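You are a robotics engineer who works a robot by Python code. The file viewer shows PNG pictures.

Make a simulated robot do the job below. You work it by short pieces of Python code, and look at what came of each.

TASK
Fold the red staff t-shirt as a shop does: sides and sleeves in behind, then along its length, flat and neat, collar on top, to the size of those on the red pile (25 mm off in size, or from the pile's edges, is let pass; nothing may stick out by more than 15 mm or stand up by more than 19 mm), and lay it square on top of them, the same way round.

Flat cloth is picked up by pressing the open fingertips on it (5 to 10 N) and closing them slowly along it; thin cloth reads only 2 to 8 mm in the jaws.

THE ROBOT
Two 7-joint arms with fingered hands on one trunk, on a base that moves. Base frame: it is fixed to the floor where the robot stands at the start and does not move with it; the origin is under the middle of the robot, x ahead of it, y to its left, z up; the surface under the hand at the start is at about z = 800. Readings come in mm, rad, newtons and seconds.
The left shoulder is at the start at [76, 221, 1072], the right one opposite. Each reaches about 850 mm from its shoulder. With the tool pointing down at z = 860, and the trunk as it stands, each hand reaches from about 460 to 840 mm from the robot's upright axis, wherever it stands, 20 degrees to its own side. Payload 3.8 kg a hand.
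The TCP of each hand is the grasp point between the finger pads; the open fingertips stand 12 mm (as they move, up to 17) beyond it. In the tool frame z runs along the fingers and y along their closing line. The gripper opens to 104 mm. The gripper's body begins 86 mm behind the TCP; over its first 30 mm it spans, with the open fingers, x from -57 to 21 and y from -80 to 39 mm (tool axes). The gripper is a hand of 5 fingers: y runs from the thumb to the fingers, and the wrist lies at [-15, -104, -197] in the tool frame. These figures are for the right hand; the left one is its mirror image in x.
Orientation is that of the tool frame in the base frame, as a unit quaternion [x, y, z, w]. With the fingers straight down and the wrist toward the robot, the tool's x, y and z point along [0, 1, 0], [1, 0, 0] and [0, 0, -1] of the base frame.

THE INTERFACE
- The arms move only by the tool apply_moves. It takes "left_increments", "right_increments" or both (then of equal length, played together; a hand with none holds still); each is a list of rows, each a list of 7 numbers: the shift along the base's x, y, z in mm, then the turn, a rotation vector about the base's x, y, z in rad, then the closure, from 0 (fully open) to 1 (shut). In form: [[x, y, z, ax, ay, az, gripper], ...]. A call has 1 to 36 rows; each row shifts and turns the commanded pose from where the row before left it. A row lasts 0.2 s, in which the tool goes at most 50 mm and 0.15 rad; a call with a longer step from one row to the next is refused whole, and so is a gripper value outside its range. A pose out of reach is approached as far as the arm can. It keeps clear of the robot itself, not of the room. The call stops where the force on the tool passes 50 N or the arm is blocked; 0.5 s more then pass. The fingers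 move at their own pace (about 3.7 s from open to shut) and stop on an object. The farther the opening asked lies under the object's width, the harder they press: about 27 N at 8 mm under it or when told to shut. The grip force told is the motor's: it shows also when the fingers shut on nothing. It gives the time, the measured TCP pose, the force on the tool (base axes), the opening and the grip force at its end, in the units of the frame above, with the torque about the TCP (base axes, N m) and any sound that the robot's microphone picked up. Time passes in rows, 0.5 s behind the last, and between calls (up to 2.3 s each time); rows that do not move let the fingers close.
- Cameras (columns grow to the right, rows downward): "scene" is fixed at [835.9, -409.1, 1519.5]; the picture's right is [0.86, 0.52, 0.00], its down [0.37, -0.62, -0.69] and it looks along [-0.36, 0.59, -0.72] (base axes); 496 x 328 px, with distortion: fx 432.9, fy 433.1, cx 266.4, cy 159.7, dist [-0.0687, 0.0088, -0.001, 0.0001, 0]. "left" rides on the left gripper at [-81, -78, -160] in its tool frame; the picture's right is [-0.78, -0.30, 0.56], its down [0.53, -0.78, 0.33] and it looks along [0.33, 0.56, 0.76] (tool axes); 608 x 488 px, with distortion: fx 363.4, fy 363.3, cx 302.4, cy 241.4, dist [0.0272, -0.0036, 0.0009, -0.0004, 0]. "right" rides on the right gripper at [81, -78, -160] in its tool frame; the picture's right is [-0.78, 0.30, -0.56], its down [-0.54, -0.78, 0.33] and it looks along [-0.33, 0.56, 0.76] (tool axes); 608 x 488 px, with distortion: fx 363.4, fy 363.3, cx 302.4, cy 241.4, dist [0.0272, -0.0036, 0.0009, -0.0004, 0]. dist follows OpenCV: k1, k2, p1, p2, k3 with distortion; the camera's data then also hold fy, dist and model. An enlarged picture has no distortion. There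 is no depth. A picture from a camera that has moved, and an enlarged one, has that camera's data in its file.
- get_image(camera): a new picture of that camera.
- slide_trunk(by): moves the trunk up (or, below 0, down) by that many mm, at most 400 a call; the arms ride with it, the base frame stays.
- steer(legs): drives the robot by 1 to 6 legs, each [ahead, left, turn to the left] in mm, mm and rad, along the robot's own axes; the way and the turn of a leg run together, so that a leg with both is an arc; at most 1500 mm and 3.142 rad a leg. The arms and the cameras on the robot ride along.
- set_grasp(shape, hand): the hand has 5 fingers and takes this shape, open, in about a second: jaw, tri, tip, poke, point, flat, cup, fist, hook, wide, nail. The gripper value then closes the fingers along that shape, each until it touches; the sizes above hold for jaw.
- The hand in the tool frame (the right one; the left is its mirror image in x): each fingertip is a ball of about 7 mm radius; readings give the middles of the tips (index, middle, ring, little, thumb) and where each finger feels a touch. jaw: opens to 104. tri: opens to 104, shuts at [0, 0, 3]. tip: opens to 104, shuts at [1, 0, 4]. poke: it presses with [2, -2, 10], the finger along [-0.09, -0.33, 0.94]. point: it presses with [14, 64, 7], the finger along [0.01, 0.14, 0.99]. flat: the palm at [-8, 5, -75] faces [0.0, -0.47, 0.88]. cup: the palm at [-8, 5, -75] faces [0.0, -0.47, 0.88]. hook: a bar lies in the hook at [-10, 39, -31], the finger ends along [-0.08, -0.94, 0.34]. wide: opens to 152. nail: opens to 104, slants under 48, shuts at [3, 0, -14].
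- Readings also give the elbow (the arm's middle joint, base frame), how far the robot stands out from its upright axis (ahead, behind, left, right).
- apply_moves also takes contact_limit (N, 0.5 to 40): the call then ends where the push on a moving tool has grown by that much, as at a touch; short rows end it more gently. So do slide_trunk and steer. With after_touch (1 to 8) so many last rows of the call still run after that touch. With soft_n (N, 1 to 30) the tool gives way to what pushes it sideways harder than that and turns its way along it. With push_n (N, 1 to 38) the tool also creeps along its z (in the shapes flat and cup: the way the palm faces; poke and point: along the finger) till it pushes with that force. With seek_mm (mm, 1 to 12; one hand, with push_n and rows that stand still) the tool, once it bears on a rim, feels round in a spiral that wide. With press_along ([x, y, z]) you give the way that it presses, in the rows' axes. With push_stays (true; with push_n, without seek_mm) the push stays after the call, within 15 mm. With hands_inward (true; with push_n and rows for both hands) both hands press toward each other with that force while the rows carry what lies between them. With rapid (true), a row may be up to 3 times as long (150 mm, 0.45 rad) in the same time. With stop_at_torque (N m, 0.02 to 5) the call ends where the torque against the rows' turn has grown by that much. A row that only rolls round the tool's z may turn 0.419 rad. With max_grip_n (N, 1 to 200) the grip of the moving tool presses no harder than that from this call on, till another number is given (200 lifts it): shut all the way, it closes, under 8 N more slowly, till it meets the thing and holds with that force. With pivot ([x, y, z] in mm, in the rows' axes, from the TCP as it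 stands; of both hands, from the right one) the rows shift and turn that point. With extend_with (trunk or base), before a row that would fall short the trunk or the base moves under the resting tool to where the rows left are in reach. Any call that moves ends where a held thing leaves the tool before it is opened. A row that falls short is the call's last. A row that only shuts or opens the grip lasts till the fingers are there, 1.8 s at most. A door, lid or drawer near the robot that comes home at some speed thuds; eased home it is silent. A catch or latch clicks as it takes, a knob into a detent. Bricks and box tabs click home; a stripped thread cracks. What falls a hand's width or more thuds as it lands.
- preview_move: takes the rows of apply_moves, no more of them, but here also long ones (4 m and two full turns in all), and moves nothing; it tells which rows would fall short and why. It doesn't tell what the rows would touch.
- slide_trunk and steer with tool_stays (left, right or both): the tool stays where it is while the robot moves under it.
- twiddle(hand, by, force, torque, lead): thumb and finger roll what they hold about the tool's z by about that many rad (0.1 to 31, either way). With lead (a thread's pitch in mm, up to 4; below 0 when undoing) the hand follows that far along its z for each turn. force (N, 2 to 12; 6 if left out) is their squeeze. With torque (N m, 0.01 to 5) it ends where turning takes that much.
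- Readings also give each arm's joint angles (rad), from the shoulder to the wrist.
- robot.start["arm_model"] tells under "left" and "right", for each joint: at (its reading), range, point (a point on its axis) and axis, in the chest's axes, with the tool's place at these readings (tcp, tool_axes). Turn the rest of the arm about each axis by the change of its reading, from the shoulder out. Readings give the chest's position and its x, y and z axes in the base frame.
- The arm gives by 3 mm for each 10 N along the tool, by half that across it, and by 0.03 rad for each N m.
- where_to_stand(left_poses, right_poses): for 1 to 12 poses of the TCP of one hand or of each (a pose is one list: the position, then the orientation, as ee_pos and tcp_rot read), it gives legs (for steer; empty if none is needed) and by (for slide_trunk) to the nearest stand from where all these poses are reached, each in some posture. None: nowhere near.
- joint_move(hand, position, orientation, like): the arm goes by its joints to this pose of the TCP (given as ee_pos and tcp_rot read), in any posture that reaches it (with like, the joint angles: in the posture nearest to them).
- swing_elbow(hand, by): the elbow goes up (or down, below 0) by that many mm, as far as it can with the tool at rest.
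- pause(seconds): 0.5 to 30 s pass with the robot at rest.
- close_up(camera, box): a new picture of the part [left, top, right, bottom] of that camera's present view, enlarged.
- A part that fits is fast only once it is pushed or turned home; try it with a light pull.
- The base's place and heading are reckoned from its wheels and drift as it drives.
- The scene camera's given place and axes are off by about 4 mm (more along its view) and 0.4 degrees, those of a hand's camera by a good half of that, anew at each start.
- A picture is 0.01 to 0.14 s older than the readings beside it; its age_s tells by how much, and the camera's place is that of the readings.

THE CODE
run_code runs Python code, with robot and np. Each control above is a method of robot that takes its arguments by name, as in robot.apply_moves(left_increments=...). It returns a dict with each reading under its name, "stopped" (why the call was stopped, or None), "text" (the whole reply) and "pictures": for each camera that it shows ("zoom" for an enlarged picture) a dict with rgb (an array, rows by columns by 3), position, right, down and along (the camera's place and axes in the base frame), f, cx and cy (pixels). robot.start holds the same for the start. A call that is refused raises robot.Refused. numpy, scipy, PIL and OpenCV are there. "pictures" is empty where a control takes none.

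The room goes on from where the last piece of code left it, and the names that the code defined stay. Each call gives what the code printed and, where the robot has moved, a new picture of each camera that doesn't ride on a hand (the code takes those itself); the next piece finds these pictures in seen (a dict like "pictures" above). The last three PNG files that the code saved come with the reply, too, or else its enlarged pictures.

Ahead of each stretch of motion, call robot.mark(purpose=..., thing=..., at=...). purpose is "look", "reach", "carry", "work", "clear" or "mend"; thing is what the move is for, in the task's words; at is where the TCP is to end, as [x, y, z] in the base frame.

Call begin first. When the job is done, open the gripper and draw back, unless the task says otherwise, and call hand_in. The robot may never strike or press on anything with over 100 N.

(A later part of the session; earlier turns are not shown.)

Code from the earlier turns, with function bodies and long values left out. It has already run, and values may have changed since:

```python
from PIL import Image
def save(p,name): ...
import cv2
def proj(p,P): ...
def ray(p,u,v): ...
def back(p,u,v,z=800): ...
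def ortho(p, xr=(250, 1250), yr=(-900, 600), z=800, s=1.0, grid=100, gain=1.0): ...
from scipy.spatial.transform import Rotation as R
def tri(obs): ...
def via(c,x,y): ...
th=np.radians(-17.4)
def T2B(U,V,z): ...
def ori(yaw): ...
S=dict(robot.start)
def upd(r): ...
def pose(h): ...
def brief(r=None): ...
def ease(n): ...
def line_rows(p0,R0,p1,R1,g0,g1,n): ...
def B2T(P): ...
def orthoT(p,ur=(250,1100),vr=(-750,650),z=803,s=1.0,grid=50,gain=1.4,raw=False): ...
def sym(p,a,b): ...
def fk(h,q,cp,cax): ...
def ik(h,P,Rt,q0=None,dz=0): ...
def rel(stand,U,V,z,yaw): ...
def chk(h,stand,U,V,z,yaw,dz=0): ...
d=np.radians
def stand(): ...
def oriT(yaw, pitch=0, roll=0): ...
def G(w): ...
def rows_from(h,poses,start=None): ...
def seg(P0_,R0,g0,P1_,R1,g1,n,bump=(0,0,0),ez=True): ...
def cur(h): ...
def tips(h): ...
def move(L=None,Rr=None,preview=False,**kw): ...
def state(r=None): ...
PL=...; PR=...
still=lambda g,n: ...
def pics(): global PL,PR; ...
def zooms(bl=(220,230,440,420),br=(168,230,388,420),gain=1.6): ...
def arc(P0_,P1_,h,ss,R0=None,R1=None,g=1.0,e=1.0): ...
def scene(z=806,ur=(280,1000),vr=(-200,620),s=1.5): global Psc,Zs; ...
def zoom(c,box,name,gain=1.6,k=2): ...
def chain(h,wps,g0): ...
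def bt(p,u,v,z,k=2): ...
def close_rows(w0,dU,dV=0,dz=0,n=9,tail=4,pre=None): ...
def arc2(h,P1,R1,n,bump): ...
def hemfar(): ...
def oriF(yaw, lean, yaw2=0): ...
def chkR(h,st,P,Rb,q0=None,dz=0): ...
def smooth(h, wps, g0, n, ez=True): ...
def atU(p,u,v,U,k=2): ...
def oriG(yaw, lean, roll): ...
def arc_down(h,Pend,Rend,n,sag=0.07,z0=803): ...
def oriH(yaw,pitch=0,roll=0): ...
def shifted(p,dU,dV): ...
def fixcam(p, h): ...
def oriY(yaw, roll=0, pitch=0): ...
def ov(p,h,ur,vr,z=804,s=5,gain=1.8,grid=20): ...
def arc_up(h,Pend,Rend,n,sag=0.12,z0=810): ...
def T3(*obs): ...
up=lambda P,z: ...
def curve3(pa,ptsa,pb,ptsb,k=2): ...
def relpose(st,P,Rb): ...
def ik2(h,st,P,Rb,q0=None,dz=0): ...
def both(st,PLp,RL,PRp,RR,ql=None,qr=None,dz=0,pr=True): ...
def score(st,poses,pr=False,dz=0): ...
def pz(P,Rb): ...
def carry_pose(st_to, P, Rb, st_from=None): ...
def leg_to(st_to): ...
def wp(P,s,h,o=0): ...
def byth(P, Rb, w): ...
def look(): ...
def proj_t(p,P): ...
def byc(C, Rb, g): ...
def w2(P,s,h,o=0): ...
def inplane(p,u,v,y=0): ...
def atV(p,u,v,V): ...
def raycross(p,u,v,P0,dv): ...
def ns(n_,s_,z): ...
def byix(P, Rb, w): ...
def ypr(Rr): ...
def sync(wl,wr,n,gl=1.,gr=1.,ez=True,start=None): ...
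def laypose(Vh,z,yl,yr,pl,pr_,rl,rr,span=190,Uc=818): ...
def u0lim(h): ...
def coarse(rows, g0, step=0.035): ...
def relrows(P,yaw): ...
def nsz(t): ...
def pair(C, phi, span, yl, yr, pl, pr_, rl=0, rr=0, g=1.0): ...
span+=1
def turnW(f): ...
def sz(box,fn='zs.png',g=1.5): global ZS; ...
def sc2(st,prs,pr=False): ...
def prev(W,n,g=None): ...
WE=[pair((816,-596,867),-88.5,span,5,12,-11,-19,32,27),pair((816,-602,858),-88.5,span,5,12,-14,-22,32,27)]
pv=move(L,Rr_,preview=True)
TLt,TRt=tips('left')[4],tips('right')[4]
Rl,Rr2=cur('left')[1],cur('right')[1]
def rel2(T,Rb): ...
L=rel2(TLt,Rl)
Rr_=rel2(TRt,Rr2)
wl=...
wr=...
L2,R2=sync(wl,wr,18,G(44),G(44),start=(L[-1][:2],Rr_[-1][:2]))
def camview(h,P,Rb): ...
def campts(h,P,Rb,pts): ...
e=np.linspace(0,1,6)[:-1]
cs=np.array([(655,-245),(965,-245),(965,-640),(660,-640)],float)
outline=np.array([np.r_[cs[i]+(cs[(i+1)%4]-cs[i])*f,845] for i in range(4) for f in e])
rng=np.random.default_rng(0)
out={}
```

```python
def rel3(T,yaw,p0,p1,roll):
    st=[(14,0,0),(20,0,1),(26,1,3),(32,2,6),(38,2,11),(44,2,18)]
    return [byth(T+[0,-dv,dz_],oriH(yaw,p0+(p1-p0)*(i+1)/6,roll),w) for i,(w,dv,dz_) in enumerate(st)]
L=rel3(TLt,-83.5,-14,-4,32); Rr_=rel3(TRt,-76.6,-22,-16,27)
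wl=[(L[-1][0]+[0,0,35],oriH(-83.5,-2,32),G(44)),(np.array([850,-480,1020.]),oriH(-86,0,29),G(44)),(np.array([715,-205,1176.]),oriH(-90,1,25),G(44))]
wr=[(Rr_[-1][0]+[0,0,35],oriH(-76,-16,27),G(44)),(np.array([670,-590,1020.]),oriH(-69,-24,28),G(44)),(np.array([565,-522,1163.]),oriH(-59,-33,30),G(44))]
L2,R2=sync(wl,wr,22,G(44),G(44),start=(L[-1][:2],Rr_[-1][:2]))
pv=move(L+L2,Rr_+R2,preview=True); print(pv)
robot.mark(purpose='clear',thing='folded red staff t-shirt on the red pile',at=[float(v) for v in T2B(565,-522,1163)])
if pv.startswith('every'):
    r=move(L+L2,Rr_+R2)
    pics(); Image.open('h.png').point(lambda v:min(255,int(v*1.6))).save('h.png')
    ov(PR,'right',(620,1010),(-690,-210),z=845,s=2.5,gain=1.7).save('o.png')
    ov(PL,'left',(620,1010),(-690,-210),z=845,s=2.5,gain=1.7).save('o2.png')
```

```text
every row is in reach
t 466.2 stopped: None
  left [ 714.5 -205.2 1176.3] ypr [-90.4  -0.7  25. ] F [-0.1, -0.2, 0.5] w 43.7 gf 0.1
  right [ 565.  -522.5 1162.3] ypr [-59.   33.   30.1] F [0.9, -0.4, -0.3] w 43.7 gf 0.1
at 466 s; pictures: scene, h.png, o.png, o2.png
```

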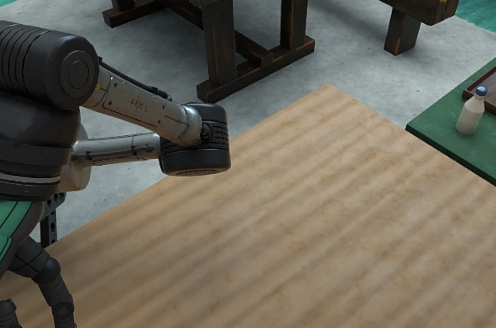

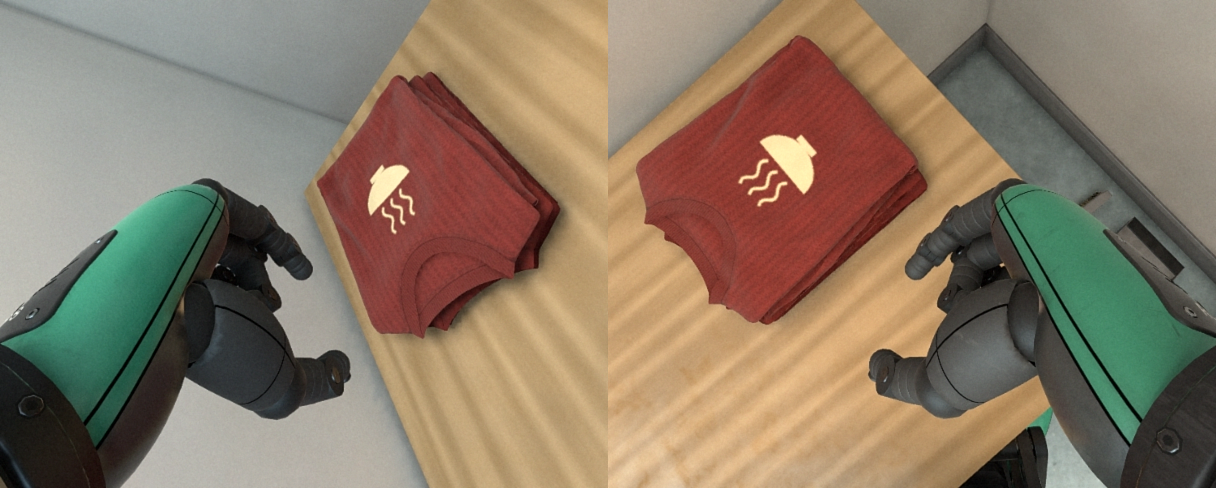

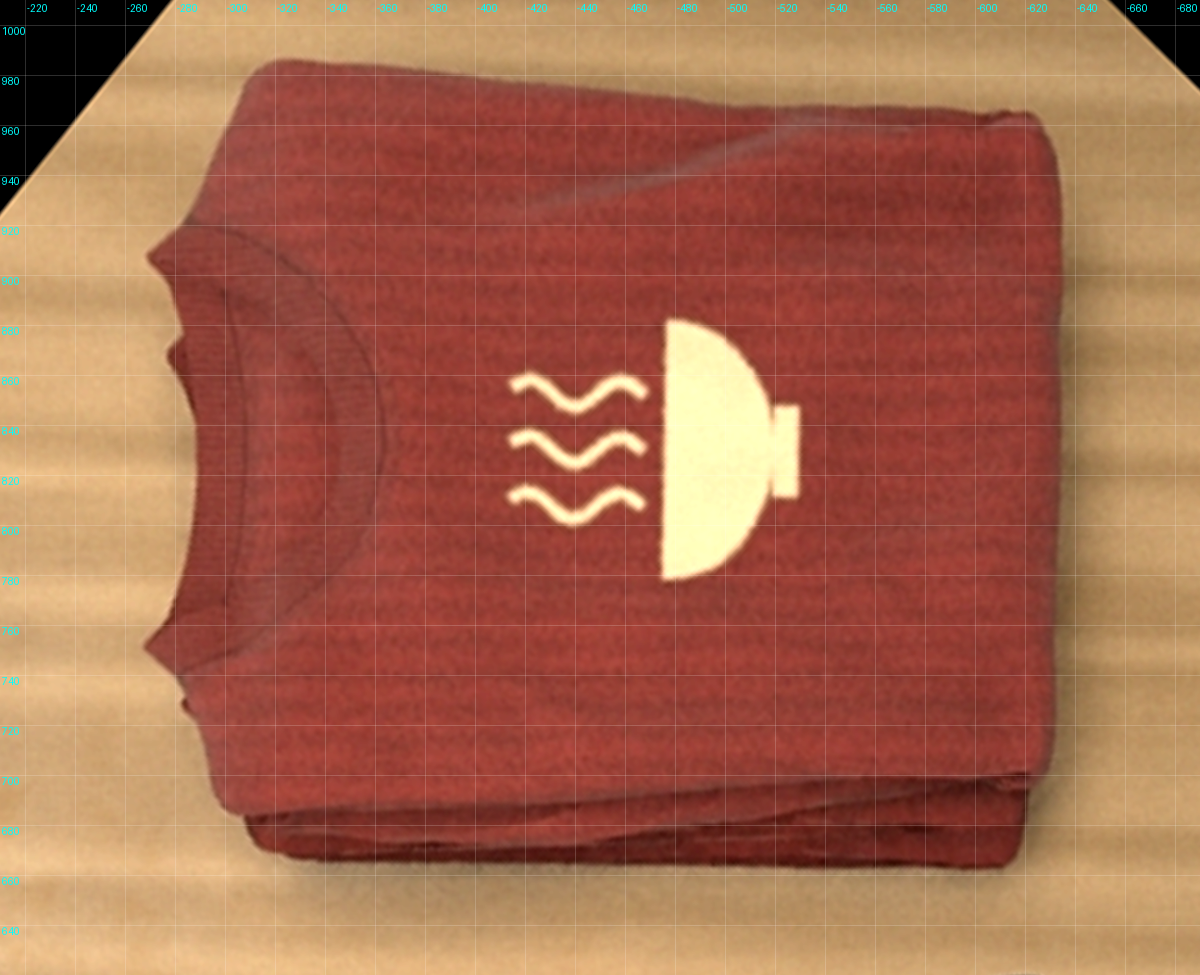

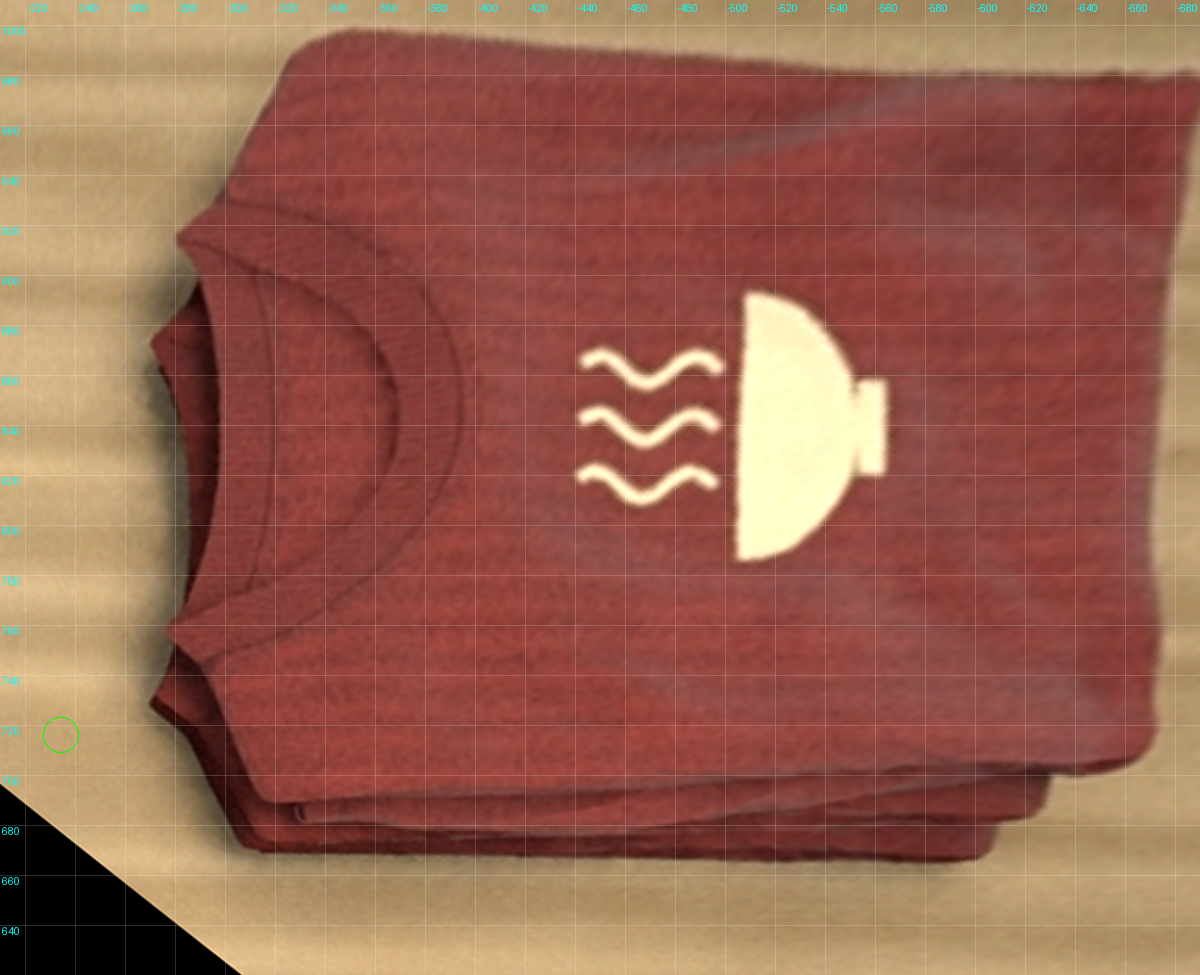

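```python
def big(p,fn,g=1.7): Image.fromarray(np.clip(p['rgb']*g,0,255).astype(np.uint8)).resize((1216,int(2*p['rgb'].shape[0])),Image.LANCZOS).save(fn)
ZR1=robot.close_up(camera='right',box=[10,25,340,335])['pictures']['zoom']
ZL1=robot.close_up(camera='left',box=[295,60,580,350])['pictures']['zoom']
big(ZR1,'zr.png'); big(ZL1,'zl.png'); print(ZR1['rgb'].shape,ZL1['rgb'].shape)
```

```text
(486, 608, 3) (486, 608, 3)
at 466 s; pictures: zr.png, zl.png
```

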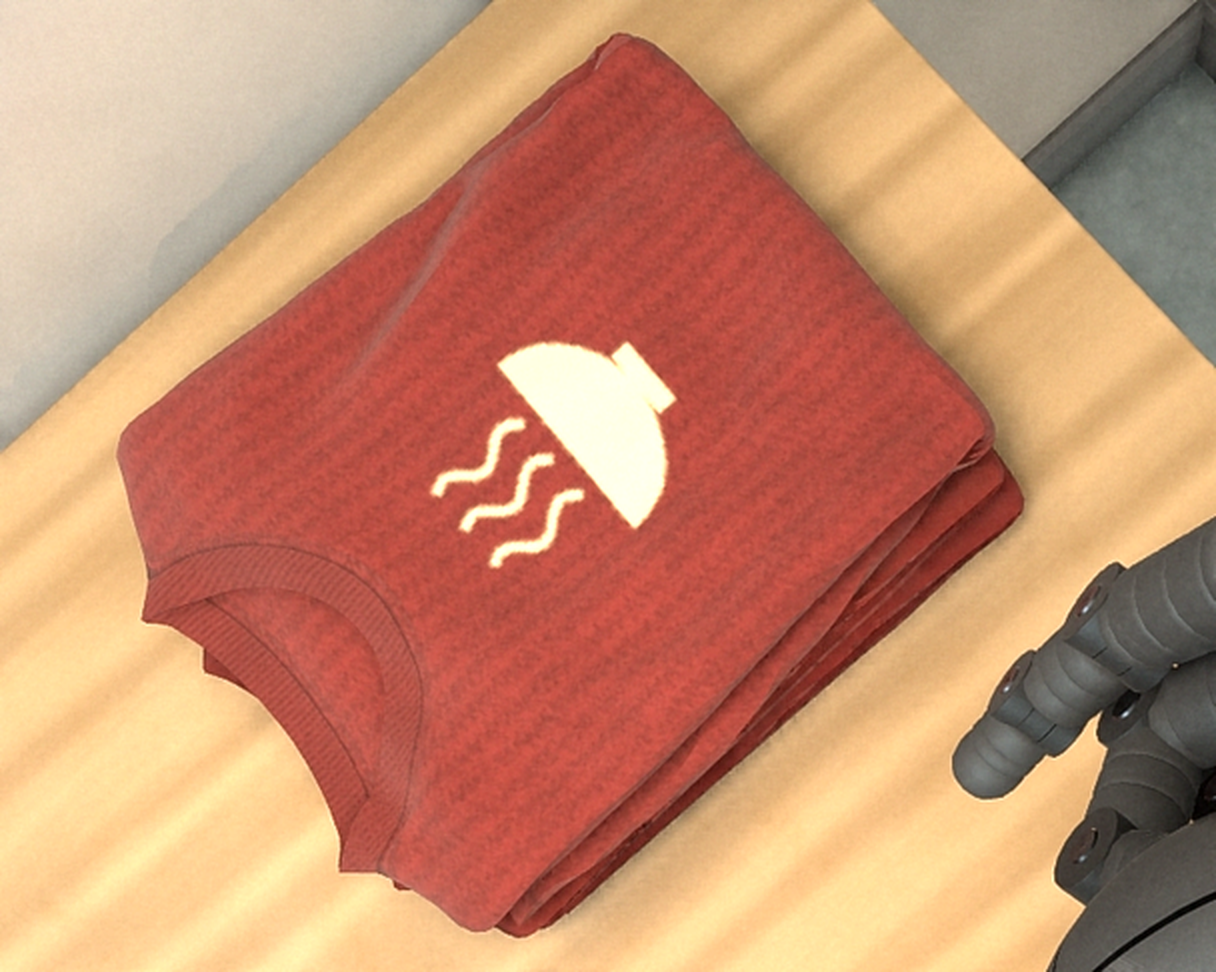

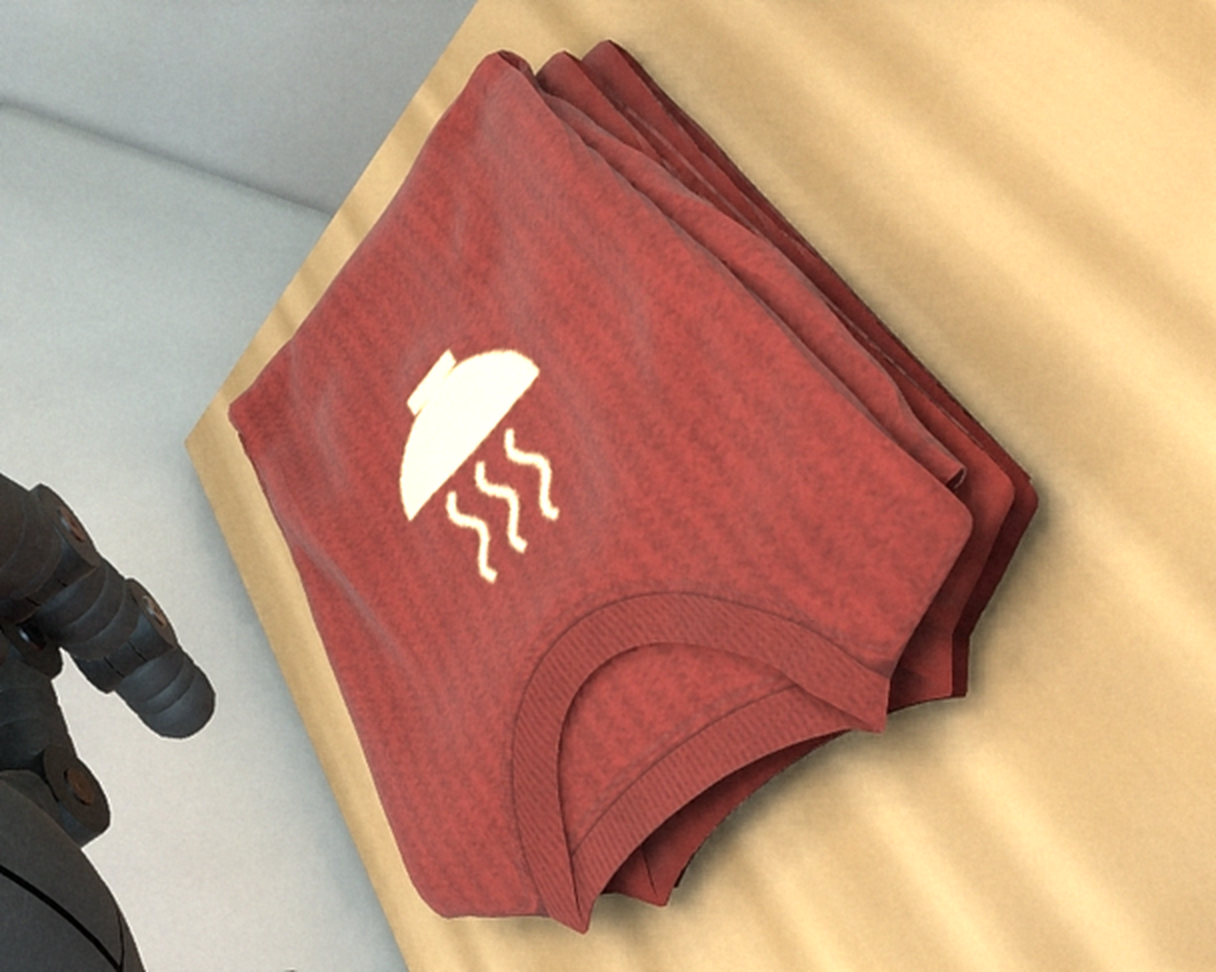

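```python
from scipy.optimize import least_squares
corr={'logo far':((498,364),(410,521)),'logo near':((637,528),(540,371)),'base far':((628,341),(406,402)),'base near':((677,400),(448,349)),
'steam far':((435,495),(491,582)),'steam mid':((464,530),(522,551)),'steam near':((494,566),(554,519)),
'tip far':((142,621),(584,934)),'tip near':((340,872),(884,732)),'pile tip far':((204,672),(667,906)),'pile tip near':((393,888),(949,697)),'seam near':((382,874),(890,680))}
extra={'shoulder near':((478,932),(971,520)),'shoulder far':((119,450),(440,917)),'hem near':((517,898),(963,470)),'pile2 fold near':((1003,472),(566,53)),'pile1 fold near':((1024,505),(610,41)),'fold near':((985,430),(500,52)),'fold far':((618,34),(229,411)),'neck x far':((207,598),(572,850)),'neck x near':((366,797),(797,684))}
lines={'R':{'back':[(0,455),(250,224),(492,0)],'end':[(872,0),(1024,162),(1216,372)]},'L':{'back':[(185,442),(410,972)],'end':[(185,442),(476,0)]}}
def adj(p,x):
    q=dict(p); Q=R.from_rotvec(x[:3]*np.pi/180)
    for k in('right','down','along'): q[k]=Q.apply(np.array(p[k]))
    q['position']=np.array(p['position'])+x[3:6]; return q
Rb_,Lb_=fixcam(ZR1,'right'),fixcam(ZL1,'left')
def T3f(*o):
    X,e=tri(list(o)); return B2T(X),e
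def res(x):
    a,b=adj(Rb_,x[:6]),adj(Lb_,x[6:12]); out=[]
    for (r_,l_) in corr.values():
        o1,d1=ray(a,r_[0]/2,r_[1]/2); o2,d2=ray(b,l_[0]/2,l_[1]/2); nn=np.cross(d1,d2); out.append((o2-o1)@nn/np.linalg.norm(nn)/0.8)
    ub,ve,an=x[12:15]; c_,s_=np.cos(d(an)),np.sin(d(an))
    for p,k in((a,'R'),(b,'L')):
        for nm,pts in lines[k].items():
            for u,v in pts:
                X=B2T(back(p,u/2,v/2,798))-[1050,-730,0]
                out.append(((c_*X[0]+s_*X[1]-ub) if nm=='back' else (-s_*X[0]+c_*X[1]-ve))/1.5)
    return np.r_[out,x[:3]/0.4,x[3:6]/3,x[6:9]/1.0,x[9:12]/3]
sol=least_squares(res,np.zeros(15)); print(np.round(sol.x,2),np.round(sol.fun[:22],1))
CRc,CLc=adj(Rb_,sol.x[:6]),adj(Lb_,sol.x[6:12])
for nm,(r_,l_) in {**corr,**extra}.items():
    X,e=T3f((CRc,r_[0]/2,r_[1]/2),(CLc,l_[0]/2,l_[1]/2)); print(nm,np.round(X,1),np.round(e[0],1))
```

```text
[ 0.32  0.3  -0.31  2.23 -0.56 -0.44  1.5  -0.08  0.05 -2.23  0.56  0.19
  2.46 -6.51 -0.86] [ 0.9  0.9  0.6  0.4 -2.2 -1.4 -1.6  0.1  0.1  2.   1.4 -1.7 -0.7  0.1
  1.  -0.  -0.3  0.5 -0.2 -0.2 -0.6  0.5]
logo far [ 873.7 -478.6  854.2] 0.4
logo near [ 771.9 -476.8  854.2] 0.4
base far [ 839.  -530.2  855.3] 0.2
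base near [ 802.7 -529.   856. ] 0.2
steam far [ 849.1 -417.   854.9] 0.9
steam mid [ 827.2 -416.6  854.5] 0.6
steam near [ 805.3 -416.1  854.2] 0.7
tip far [ 908.6 -267.1  841.6] 0.0
tip near [ 752.5 -263.8  840.2] 0.0
pile tip far [ 880.1 -263.3  820.3] 0.8
pile tip near [ 735.6 -267.1  819.2] 0.6
seam near [ 739.5 -277.5  838.7] 0.7
shoulder near [ 684.5 -300.5  848.6] 1.1
shoulder far [ 978.3 -312.6  844.2] 0.0
hem near [ 682.2 -320.1  838.7] 5.0
pile2 fold near [ 682.8 -618.4  823.2] 1.9
pile1 fold near [ 668.6 -617.3  804.7] 1.2
fold near [ 695.4 -621.2  856.7] 1.7
fold far [ 931.7 -618.4  878.4] 1.7
neck x far [ 893.4 -299.1  842.2] 0.9
neck x near [ 769.  -296.3  840.5] 1.5
at 466 s; pictures: none, as the robot has not moved
```

```python
def zr(box): return adj(fixcam(robot.close_up(camera='right',box=list(box))['pictures']['zoom'],'right'),sol.x[:6])
def zl(box): return adj(fixcam(robot.close_up(camera='left',box=list(box))['pictures']['zoom'],'left'),sol.x[6:12])
a=zr((135,25,235,105)); b=zl((305,145,385,215))
big(a,'zr.png',1.9); big(b,'zl.png',1.9)
from scipy.ndimage import gaussian_filter
def avgpic(fn,box,n=4):
    ps=[fn(box) for _ in range(n)]; q=dict(ps[0]); q['rgb']=np.mean([p['rgb'].astype(np.float32) for p in ps],0); return q
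def sweep(A,B,ur,vr,zs,s=1.0,sig=7):
    sc=[]
    for z in zs:
        ims=[]
        for p in(A,B):
            us=ur[1]-np.arange(int((ur[1]-ur[0])*s))/s; vs=vr[1]-np.arange(int((vr[1]-vr[0])*s))/s
            U,V=np.meshgrid(us,vs,indexing='ij'); X=U*np.cos(th)-V*np.sin(th);Y=U*np.sin(th)+V*np.cos(th)
            u,v=proj(p,np.stack([X,Y,np.full_like(X,z)],-1))
            g=np.log(cv2.remap(p['rgb'][...,0].astype(np.float32),u.astype(np.float32),v.astype(np.float32),cv2.INTER_LINEAR)+5)
            g=gaussian_filter(g,0.9*s)-gaussian_filter(g,4*s); ims.append(np.tanh(g/0.025))
        x,y=ims; sc.append(gaussian_filter(x*y,sig*s)/np.sqrt(gaussian_filter(x*x,sig*s)*gaussian_filter(y*y,sig*s)+1e-6))
    sc=np.array(sc); return np.array(zs)[sc.argmax(0)],sc.max(0)
A=avgpic(zr,(10,25,340,335)); B=avgpic(zl,(295,60,580,350))
ur,vr=(660,1000),(-650,-250)
H,Q=sweep(A,B,ur,vr,np.arange(830,886,1.0))
def table(H,Q,ur,vr,step=20,qmin=0.45):
    print('    ',' '.join(f'{v:4d}' for v in range(vr[1]-10,vr[0],-step)))
    for u in range(ur[1]-10,ur[0],-step):
        print(f'{u:4d}',' '.join((f'{H[ur[1]-u,vr[1]-v]:4.0f}' if Q[ur[1]-u,vr[1]-v]>qmin else '   .') for v in range(vr[1]-10,vr[0],-step)))
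table(H,Q,ur,vr)
```

```text
-260 -280 -300 -320 -340 -360 -380 -400 -420 -440 -460 -480 -500 -520 -540 -560 -580 -600 -620 -640
 990  885  885  884  850  850  848  861  861  862  862  861  861  833  833  832  831  830  830    .    .
 970    .    .  846  848  854  852  852  851  851  851  852  852  853  849  842  842  845  845  842    .
 950    .    .  845  849  860  856  863  862  856  862  858  857  858  854    .  856  851  852  858    .
 930    .    .  844  857  861  862  861  857  857  858  859  862  866  863  869  868  854  861  831    .
 910  840  842  846  852  860  862  859  852  846  847  866  870  873  867  861  861  852  860  864  864
 890    .    .  842    .  858  862  861  853  858  858  850  855  852  852  844  852  858  833  833    .
 870    .    .  842  848    .  862  861  857  856  856  856  856  854  856  863  863  844  842  856  854
 850    .  833    .  843  853  861  862  856  855  854  856  856  855  855  855  848  847  862  854  851
 830    .  832  861  845  854    .  861  856  855  853  854  855  855  856  856  851  831  858  854  851
 810    .    .  860  847  853    .  861  857  854  853  855  855  857  857  857  850  883  861  849  848
 790    .  851    .  845    .  857  861  848  854  853  855  855  857  857  853  855  836    .  853  848
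 770  831    .    .    .  857  858  830  858  851  850  838  856  857  854  865  853  837  831  852  849
 750  830    .  854  856  859  860  834  864  851  849  836  830  844  831  846  837  830  845    .    .
 730    .    .  852  860  861  846  846  832  863  862  849  836  865  853  840  839  838  840    .    .
 710  850    .    .  877  862  849  859  836  832  868  843  830  838  846  843  854  841  834    .  852
 690    .  830    .  850  862  835  836  831  831  868  858  871  864  868  864  855  852  862    .  840
 670    .    .    .    .    .  848  847  844  885  868  860  860  857    .    .    .    .    .    .    .
at 466 s; pictures: zr.png, zl.png
```

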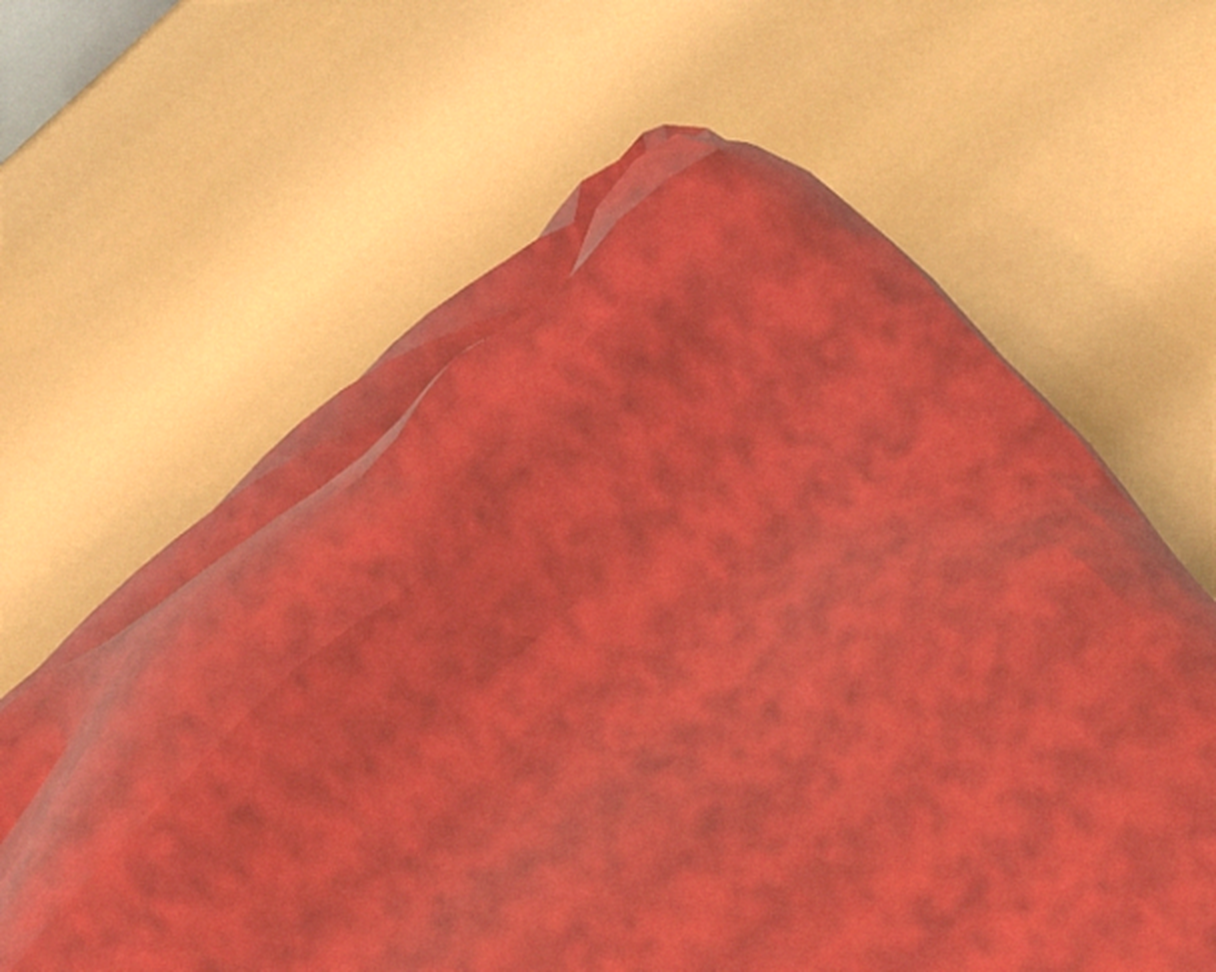

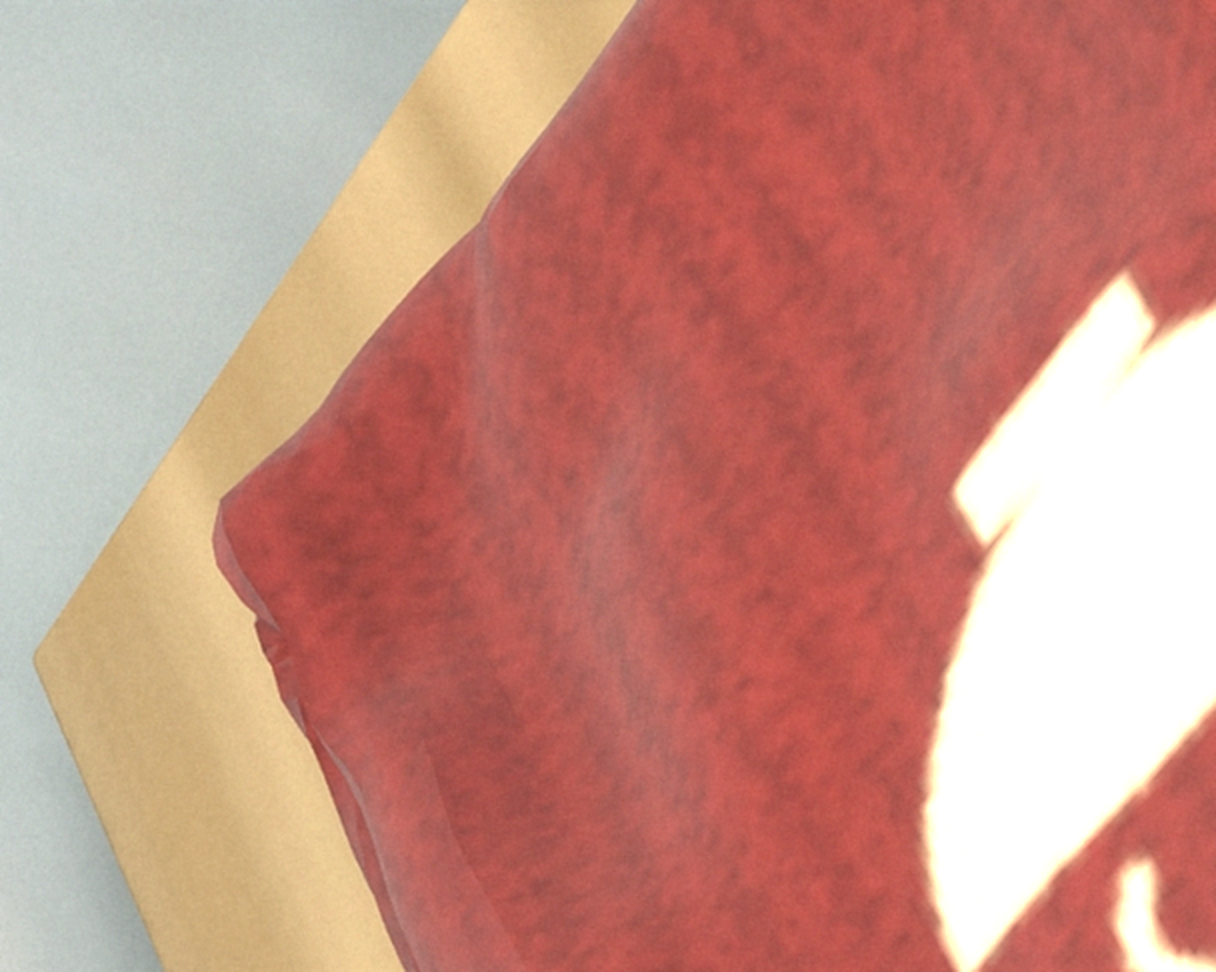

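```python
for nm,r_,l_ in [('top corner',(720,149),(221,499)),('crease end',(572,275),(277,628)),('lower',(580,185),(255,622)),('ridge',(445,368),(330,750))]:
    X,e=T3f((a,r_[0]/2,r_[1]/2),(b,l_[0]/2,l_[1]/2)); print(nm,np.round(X,1),np.round(e[0],1))
def rawzoom(h,box): return fixcam(robot.close_up(camera=h,box=[int(x) for x in box])['pictures']['zoom'],h)
def tiles(h,p,cells,z=855):
    out=[]
    for (u0,u1,v0,v1) in cells:
        uv=np.array([proj_t(p,[u,v,z]) for u in(u0,u1) for v in(v0,v1)]); lo=np.maximum(uv.min(0)-8,0); hi=np.minimum(uv.max(0)+8,[608,488])
        out.append(rawzoom(h,[lo[0],lo[1],hi[0],hi[1]]))
    return out
cells=[(u,u+110,v,v+125) for u in(665,775,885) for v in(-640,-515,-390)]
TR_=tiles('right',fixcam(PR,'right'),cells); TL_=tiles('left',adj(fixcam(PL,'left'),sol.x[6:12]),cells)
def orth(p,ur,vr,z,s):
    us=ur[1]-np.arange(int((ur[1]-ur[0])*s))/s; vs=vr[1]-np.arange(int((vr[1]-vr[0])*s))/s
    U,V=np.meshgrid(us,vs,indexing='ij'); X=U*np.cos(th)-V*np.sin(th);Y=U*np.sin(th)+V*np.cos(th)
    u,v=proj(p,np.stack([X,Y,np.full_like(X,z)],-1))
    im=cv2.remap(p['rgb'].astype(np.float32),u.astype(np.float32),v.astype(np.float32),cv2.INTER_LINEAR)
    red=(im[...,0]>1.6*im[...,1])&(im[...,0]>25)
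    g=np.log(im[...,0]+5); g=gaussian_filter(g,0.6*s)-gaussian_filter(g,2.5*s)
    return np.tanh(g/0.03).astype(np.float32),red
def match(TR_,TL_,cells,xr,xl,z0=855,s=2,hw=9,step=12,sr=(16,26),qmin=0.5):
    M=[]
    for pr,pl,(u0,u1,v0,v1) in zip(TR_,TL_,cells):
        a_,b_=adj(pr,xr),adj(pl,xl); ur=(u0-45,u1+45); vr=(v0-45,v1+45)
        (A,ra),(B,rb)=orth(a_,ur,vr,z0,s),orth(b_,ur,vr,z0,s)
        for u in range(u0+5,u1,step):
            for v in range(v0+5,v1,step):
                i,j=int((ur[1]-u)*s),int((vr[1]-v)*s); k=hw*s
                if ra[i-k:i+k+1,j-k:j+k+1].mean()<0.97: continue
                T=A[i-k:i+k+1,j-k:j+k+1]; ku,kv=k+sr[0]*s,k+sr[1]*s
                C=cv2.matchTemplate(B[i-ku:i+ku+1,j-kv:j+kv+1],T,cv2.TM_CCOEFF_NORMED); q=C.max(); y,x=np.unravel_index(C.argmax(),C.shape)
                if q<qmin: continue
                u2,v2=u-(y-sr[0]*s)/s,v-(x-sr[1]*s)/s
                M.append((pr,np.array(proj(a_,T2B(u,v,z0))).ravel(),pl,np.array(proj(b_,T2B(u2,v2,z0))).ravel(),q))
    return M
M=match(TR_,TL_,cells,sol.x[:6],sol.x[6:12]); print(len(M))
def epi(m,x):
    o1,d1=ray(adj(m[0],x[:6]),*m[1]); o2,d2=ray(adj(m[2],x[6:12]),*m[3]); nn=np.cross(d1,d2); return (o2-o1)@nn/np.linalg.norm(nn)
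E=np.array([epi(m,sol.x) for m in M]); print(np.percentile(E,[5,25,50,75,95]))
```

```text
top corner [ 928.2 -621.8  877.2] 0.3
crease end [ 932.4 -600.1  873.4] 0.1
lower [ 939.3 -608.   871.4] 1.6
ridge [ 938.5 -582.6  867.8] 0.3
501
[0.14765106 0.51696128 0.80374821 1.14209013 1.7760257 ]
at 466 s; pictures: 893_zoom.png, 894_zoom.png, 895_zoom.png
```

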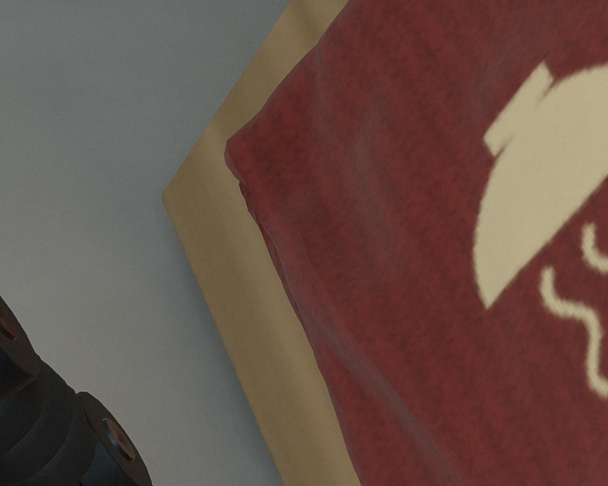

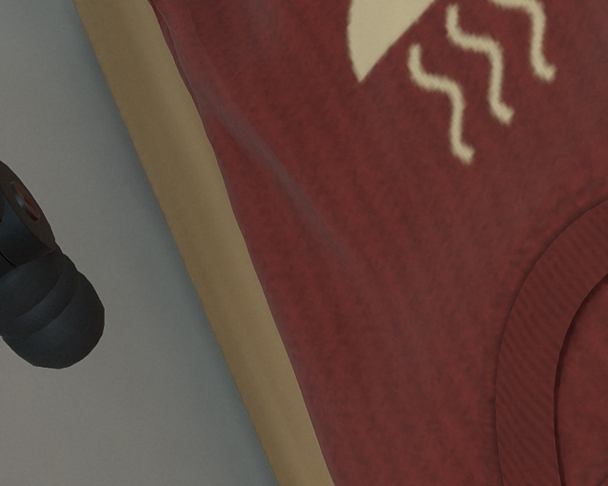

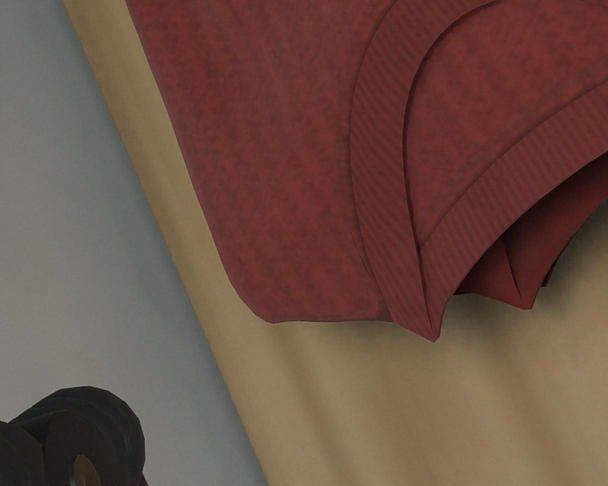

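```python
def cloud(M,x,tol=1.5):
    E=np.array([epi(m,x) for m in M]); med=np.median(E)
    return np.array([T3f((adj(m[0],x[:6]),*m[1]),(adj(m[2],x[6:12]),*m[3]))[0] for m,e in zip(M,E) if abs(e-med)<tol])
def htable(X,ur=(670,990),vr=(-640,-260),step=20):
    print('    ',' '.join(f'{v:4d}' for v in range(vr[1]-10,vr[0],-step)))
    for u in range(ur[1]-10,ur[0],-step):
        row=[]
        for v in range(vr[1]-10,vr[0],-step):
            m=(abs(X[:,0]-u)<=step*0.55)&(abs(X[:,1]-v)<=step*0.55); row.append(f'{np.median(X[m,2]):4.0f}' if m.any() else '   .')
        print(f'{u:4d}',' '.join(row))
    print('median',np.median(X[:,2]).round(1),'pct',np.percentile(X[:,2],[5,25,75,95,99]).round(1))
M=match(TR_,TL_,cells,sol.x[:6],sol.x[6:12],hw=7,step=8,qmin=0.55)
X=cloud(M,sol.x); htable(X)
```

```text
-270 -290 -310 -330 -350 -370 -390 -410 -430 -450 -470 -490 -510 -530 -550 -570 -590 -610 -630
 980    .    .    .    .    .    .    .    .    .    .    .    .    .    .    .    .    .    .    .
 960    .    .    .  858  861  861  862    .    .    .    .    .    .    .    .    .    .    .    .
 940    .    .  853  860  861  862  862  861  861  860  862  862  864  866  875  869    .  870    .
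 920    .  845  850  860  861  860  857  856  857  858  865  872  875  875  874  868  864  860    .
 900    .  844  848  859  862  861  858  858  860  862  866  869  863  863  861  859  858  861    .
 880    .  841  844  854  861  862  860  857  857  856  856  859  860  864  864  861  862  863    .
 860    .  841  842  850  857  862  860  856  855  856  856    .    .  858  862  860  861  864    .
 840    .  841  843  848  855  861  860  856    .    .    .    .    .  855  854  853  855  861    .
 820    .  842  842  847  853  860  860  856    .    .    .    .    .  855  855  851  853  860    .
 800    .  841  842  847  854  860  860  856    .    .    .    .    .  854  852  851  854  862    .
 780    .  840  842  854  855  862  863  861  855  855  855    .  855  854  856  859  863  864    .
 760    .  849  850  856  859  862  864  864  863  862  862  862  859  855  858  861  863  866    .
 740    .  850  851  861  860  859  862  864  863  862  862  864  865  862  861  862  863  863  836
 720    .    .  855  861  862  859  860  862  865  865  863  864  865  865  865  865  859  860  829
 700    .    .  856  861  862  862  863  864  866  869  871  872  873  870  873  868  854  862    .
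 680    .    .  849  858  850  850  849  850  850  851  852  847  840  844  838  842  838    .    .
median 859.7 pct [842.  855.1 862.3 869.6 874.1]
at 466 s; pictures: none, as the robot has not moved
```

```python
QL=np.array(S['left_joint angles']); print(QL)
for yaw,pitch,roll in [(-70,35,0),(-70,25,0),(-80,30,0),(-80,30,-15),(-70,30,-15),(-60,25,-15),(-90,30,0)]:
    P,Rb,_=byth((713,-295,834),oriH(yaw,pitch,roll),22); A=ik2('left',stand(),P,Rb,QL)
    print(yaw,pitch,roll,'e',round(A['e']),'m',round(A['m'],2),A['j'],'ch',round(A['chest']),np.round(A['elbow']),np.round(A['q'],1))
a=zl((470,180,580,300)); big(a,'zl.png',1.9)
b=zr((90,250,190,335)); big(b,'zr.png',1.9)
```

```text
[ 2.409  1.546 -1.239  1.878  1.937 -1.672 -0.611]
-70 35 0 e 0 m 0.32 5 ch 414 [   7.  504. 1034.] [ 2.1  1.9 -2.2  2.2  2.5 -0.3 -1.3]
-70 25 0 e 0 m 0.32 4 ch 416 [  39.  512. 1086.] [ 1.4  1.8 -1.6  2.2  2.3 -0.3 -0.9]
-80 30 0 e 0 m 0.21 5 ch 439 [  40.  512. 1062.] [ 1.8  1.8 -1.9  2.1  2.7 -0.5 -1.4]
-80 30 -15 e 0 m 0.03 5 ch 484 [  78.  515. 1062.] [ 1.8  1.7 -1.9  1.9  2.8 -0.8 -1.4]
-70 30 -15 e 0 m 0.08 5 ch 459 [  52.  514. 1061.] [ 1.8  1.7 -1.9  2.   2.8 -0.6 -1.3]
-60 25 -15 e 0 m 0.38 5 ch 439 [  41.  513. 1072.] [ 1.6  1.8 -1.8  2.1  2.5 -0.4 -0.9]
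-90 30 0 e 0 m 0.08 5 ch 464 [  64.  514. 1069.] [ 1.6  1.7 -1.7  2.   2.8 -0.7 -1.6]
at 466 s; pictures: zl.png, zr.png
```

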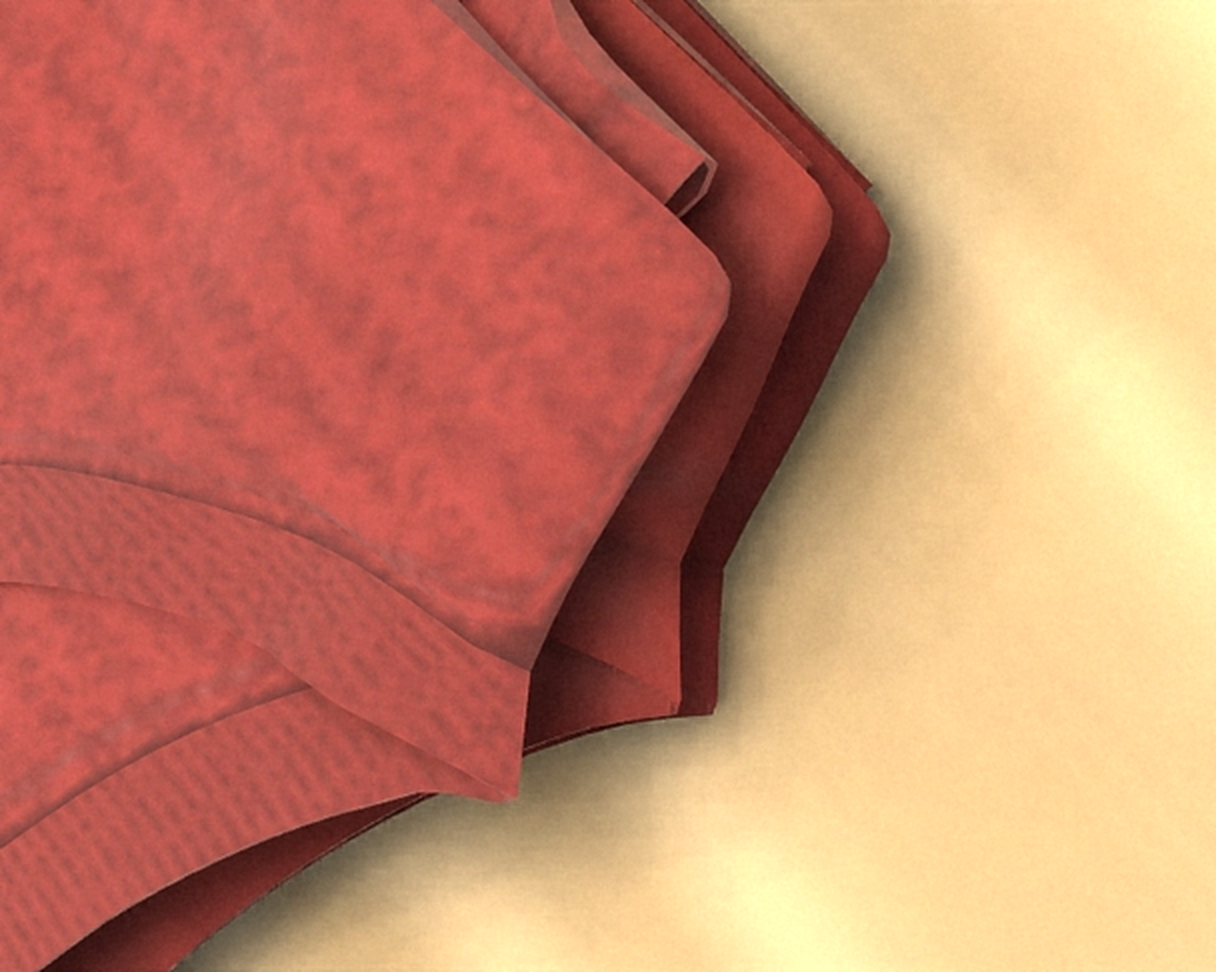

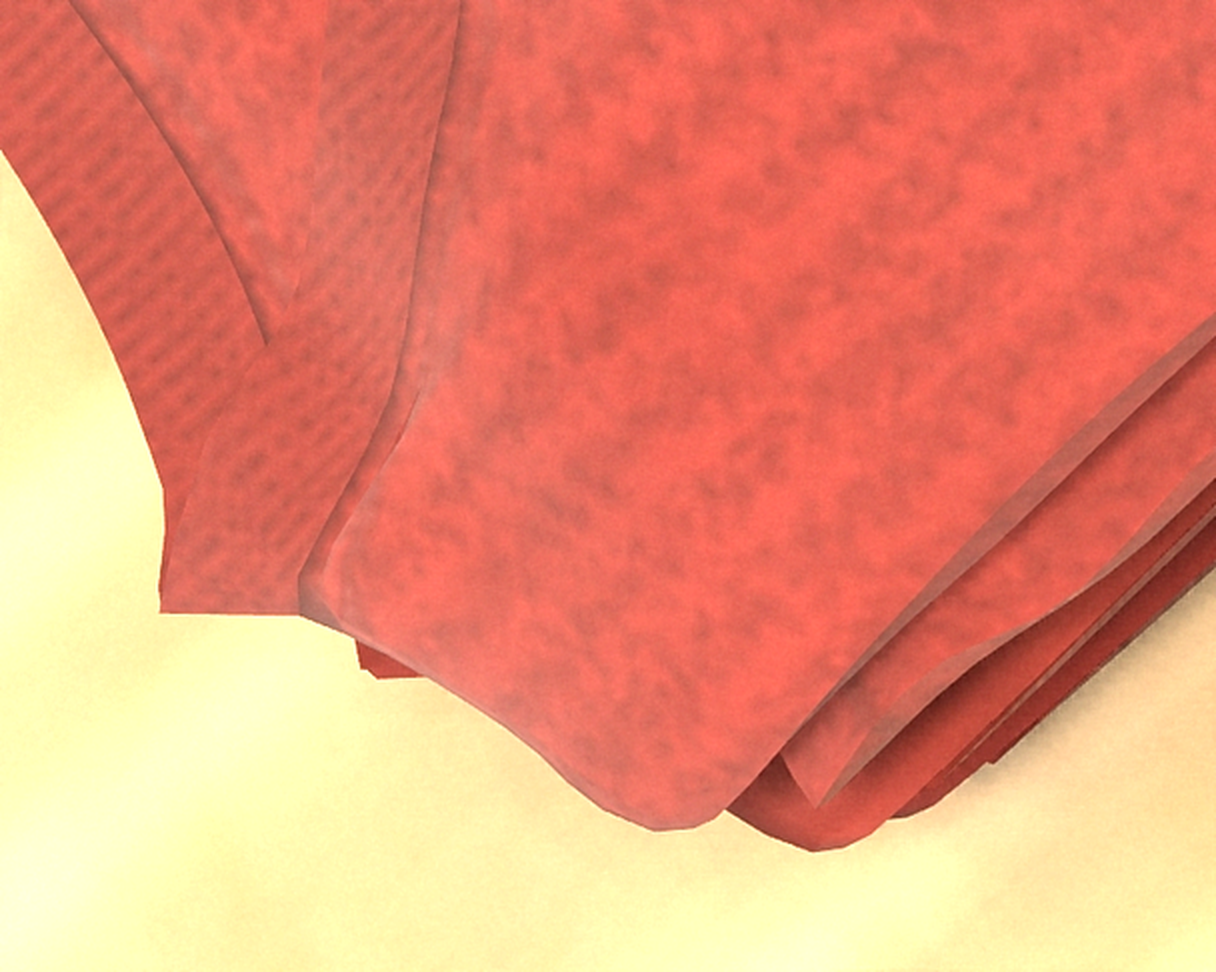

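```python
for nm,r_,l_ in [('hem corner',(820,808),(703,160)),('pile shoulder',(818,851),(831,212)),('my shoulder',(662,831),(730,290)),('seam',(301,614),(529,669)),('tip',(161,612),(515,801)),('pile tip',(362,670),(679,708))]:
    X_,e=T3f((b,r_[0]/2,r_[1]/2),(a,l_[0]/2,l_[1]/2)); print(nm,np.round(X_,1),np.round(e[0],1))
for z in(843,848): print(z,[bt(b,u,v,z)[:2].tolist() for u,v in[(430,680),(540,755),(610,810)]],[bt(a,u,v,z)[:2].tolist() for u,v in[(575,580),(640,460),(700,360)]])
Rq=oriH(-68,33)
L=smooth('left',[(np.array([705,-225,1000.]),oriH(-78,18,12),G(34)),byth((700,-258,862),oriH(-69,31),24)],G(44),14)
L=[(p,q,G(44) if i<3 else G(34) if i<7 else G(24)) for i,(p,q,g) in enumerate(L)]
print(move(L,preview=True))
```

```text
hem corner [ 674.7 -316.5  848. ] 0.1
pile shoulder [ 672.5 -305.7  832.8] 1.1
my shoulder [ 684.6 -299.7  848.5] 1.2
seam [ 739.6 -277.4  840.6] 0.3
tip [ 752.6 -263.4  840.6] 0.1
pile tip [ 734.8 -267.4  819. ] 0.8
843 [[721.5, -286.1], [704.7, -290.9], [693.4, -293.3]] [[725.5, -282.9], [708.2, -290.8], [693.7, -296.7]]
848 [[720.0, -288.8], [703.5, -293.5], [692.3, -295.9]] [[723.8, -281.1], [706.7, -288.9], [692.3, -294.8]]
every row is in reach
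at 466 s; pictures: scene
```

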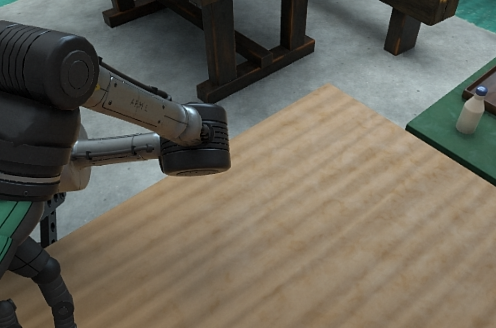

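```python
robot.mark(purpose='mend',thing='near shoulder of the folded red staff t-shirt',at=[float(v) for v in T2B(724,-294,846)])
L=smooth('left',[(np.array([712,-222,1000.]),oriH(-78,18,12),G(34)),byth((711,-256,846),Rq,24)],G(44),15)
L=[(p,q,G(44) if i<3 else G(34) if i<7 else G(24)) for i,(p,q,g) in enumerate(L)]
pv=move(L,preview=True); print(pv)
if pv.startswith('every'):
    r=move(L); print(tips('left')[[0,4]])
    a=fixcam(robot.close_up(camera='left',box=[230,190,470,400])['pictures']['zoom'],'left'); big(a,'zl.png',1.7)
    b=zr((60,240,190,345)); big(b,'zr.png',1.7)
    print([proj_t(b,t)*2 for t in tips('left')[[0,4]]],[proj_t(a,t)*2 for t in tips('left')[[0,4]]])
```

```text
every row is in reach
t 469.7 stopped: None
  left [ 716.9 -270.1  858.5] ypr [-67.5 -33.   -0.2] F [-0.4, 0.0, 0.6] w 21.8 gf 0.0
  right [ 564.9 -522.2 1162.4] ypr [-59.   33.   30.1] F [0.9, -0.3, 0.0] w 43.7 gf 0.0
[[ 724.01440093 -287.12473632  865.85517577]
 [ 711.58303746 -256.55193824  844.88435747]]
[array([508., 646.]), array([494., 818.])] [array([416., 446.]), array([520., 750.])]
at 470 s; pictures: scene, zl.png, zr.png
```

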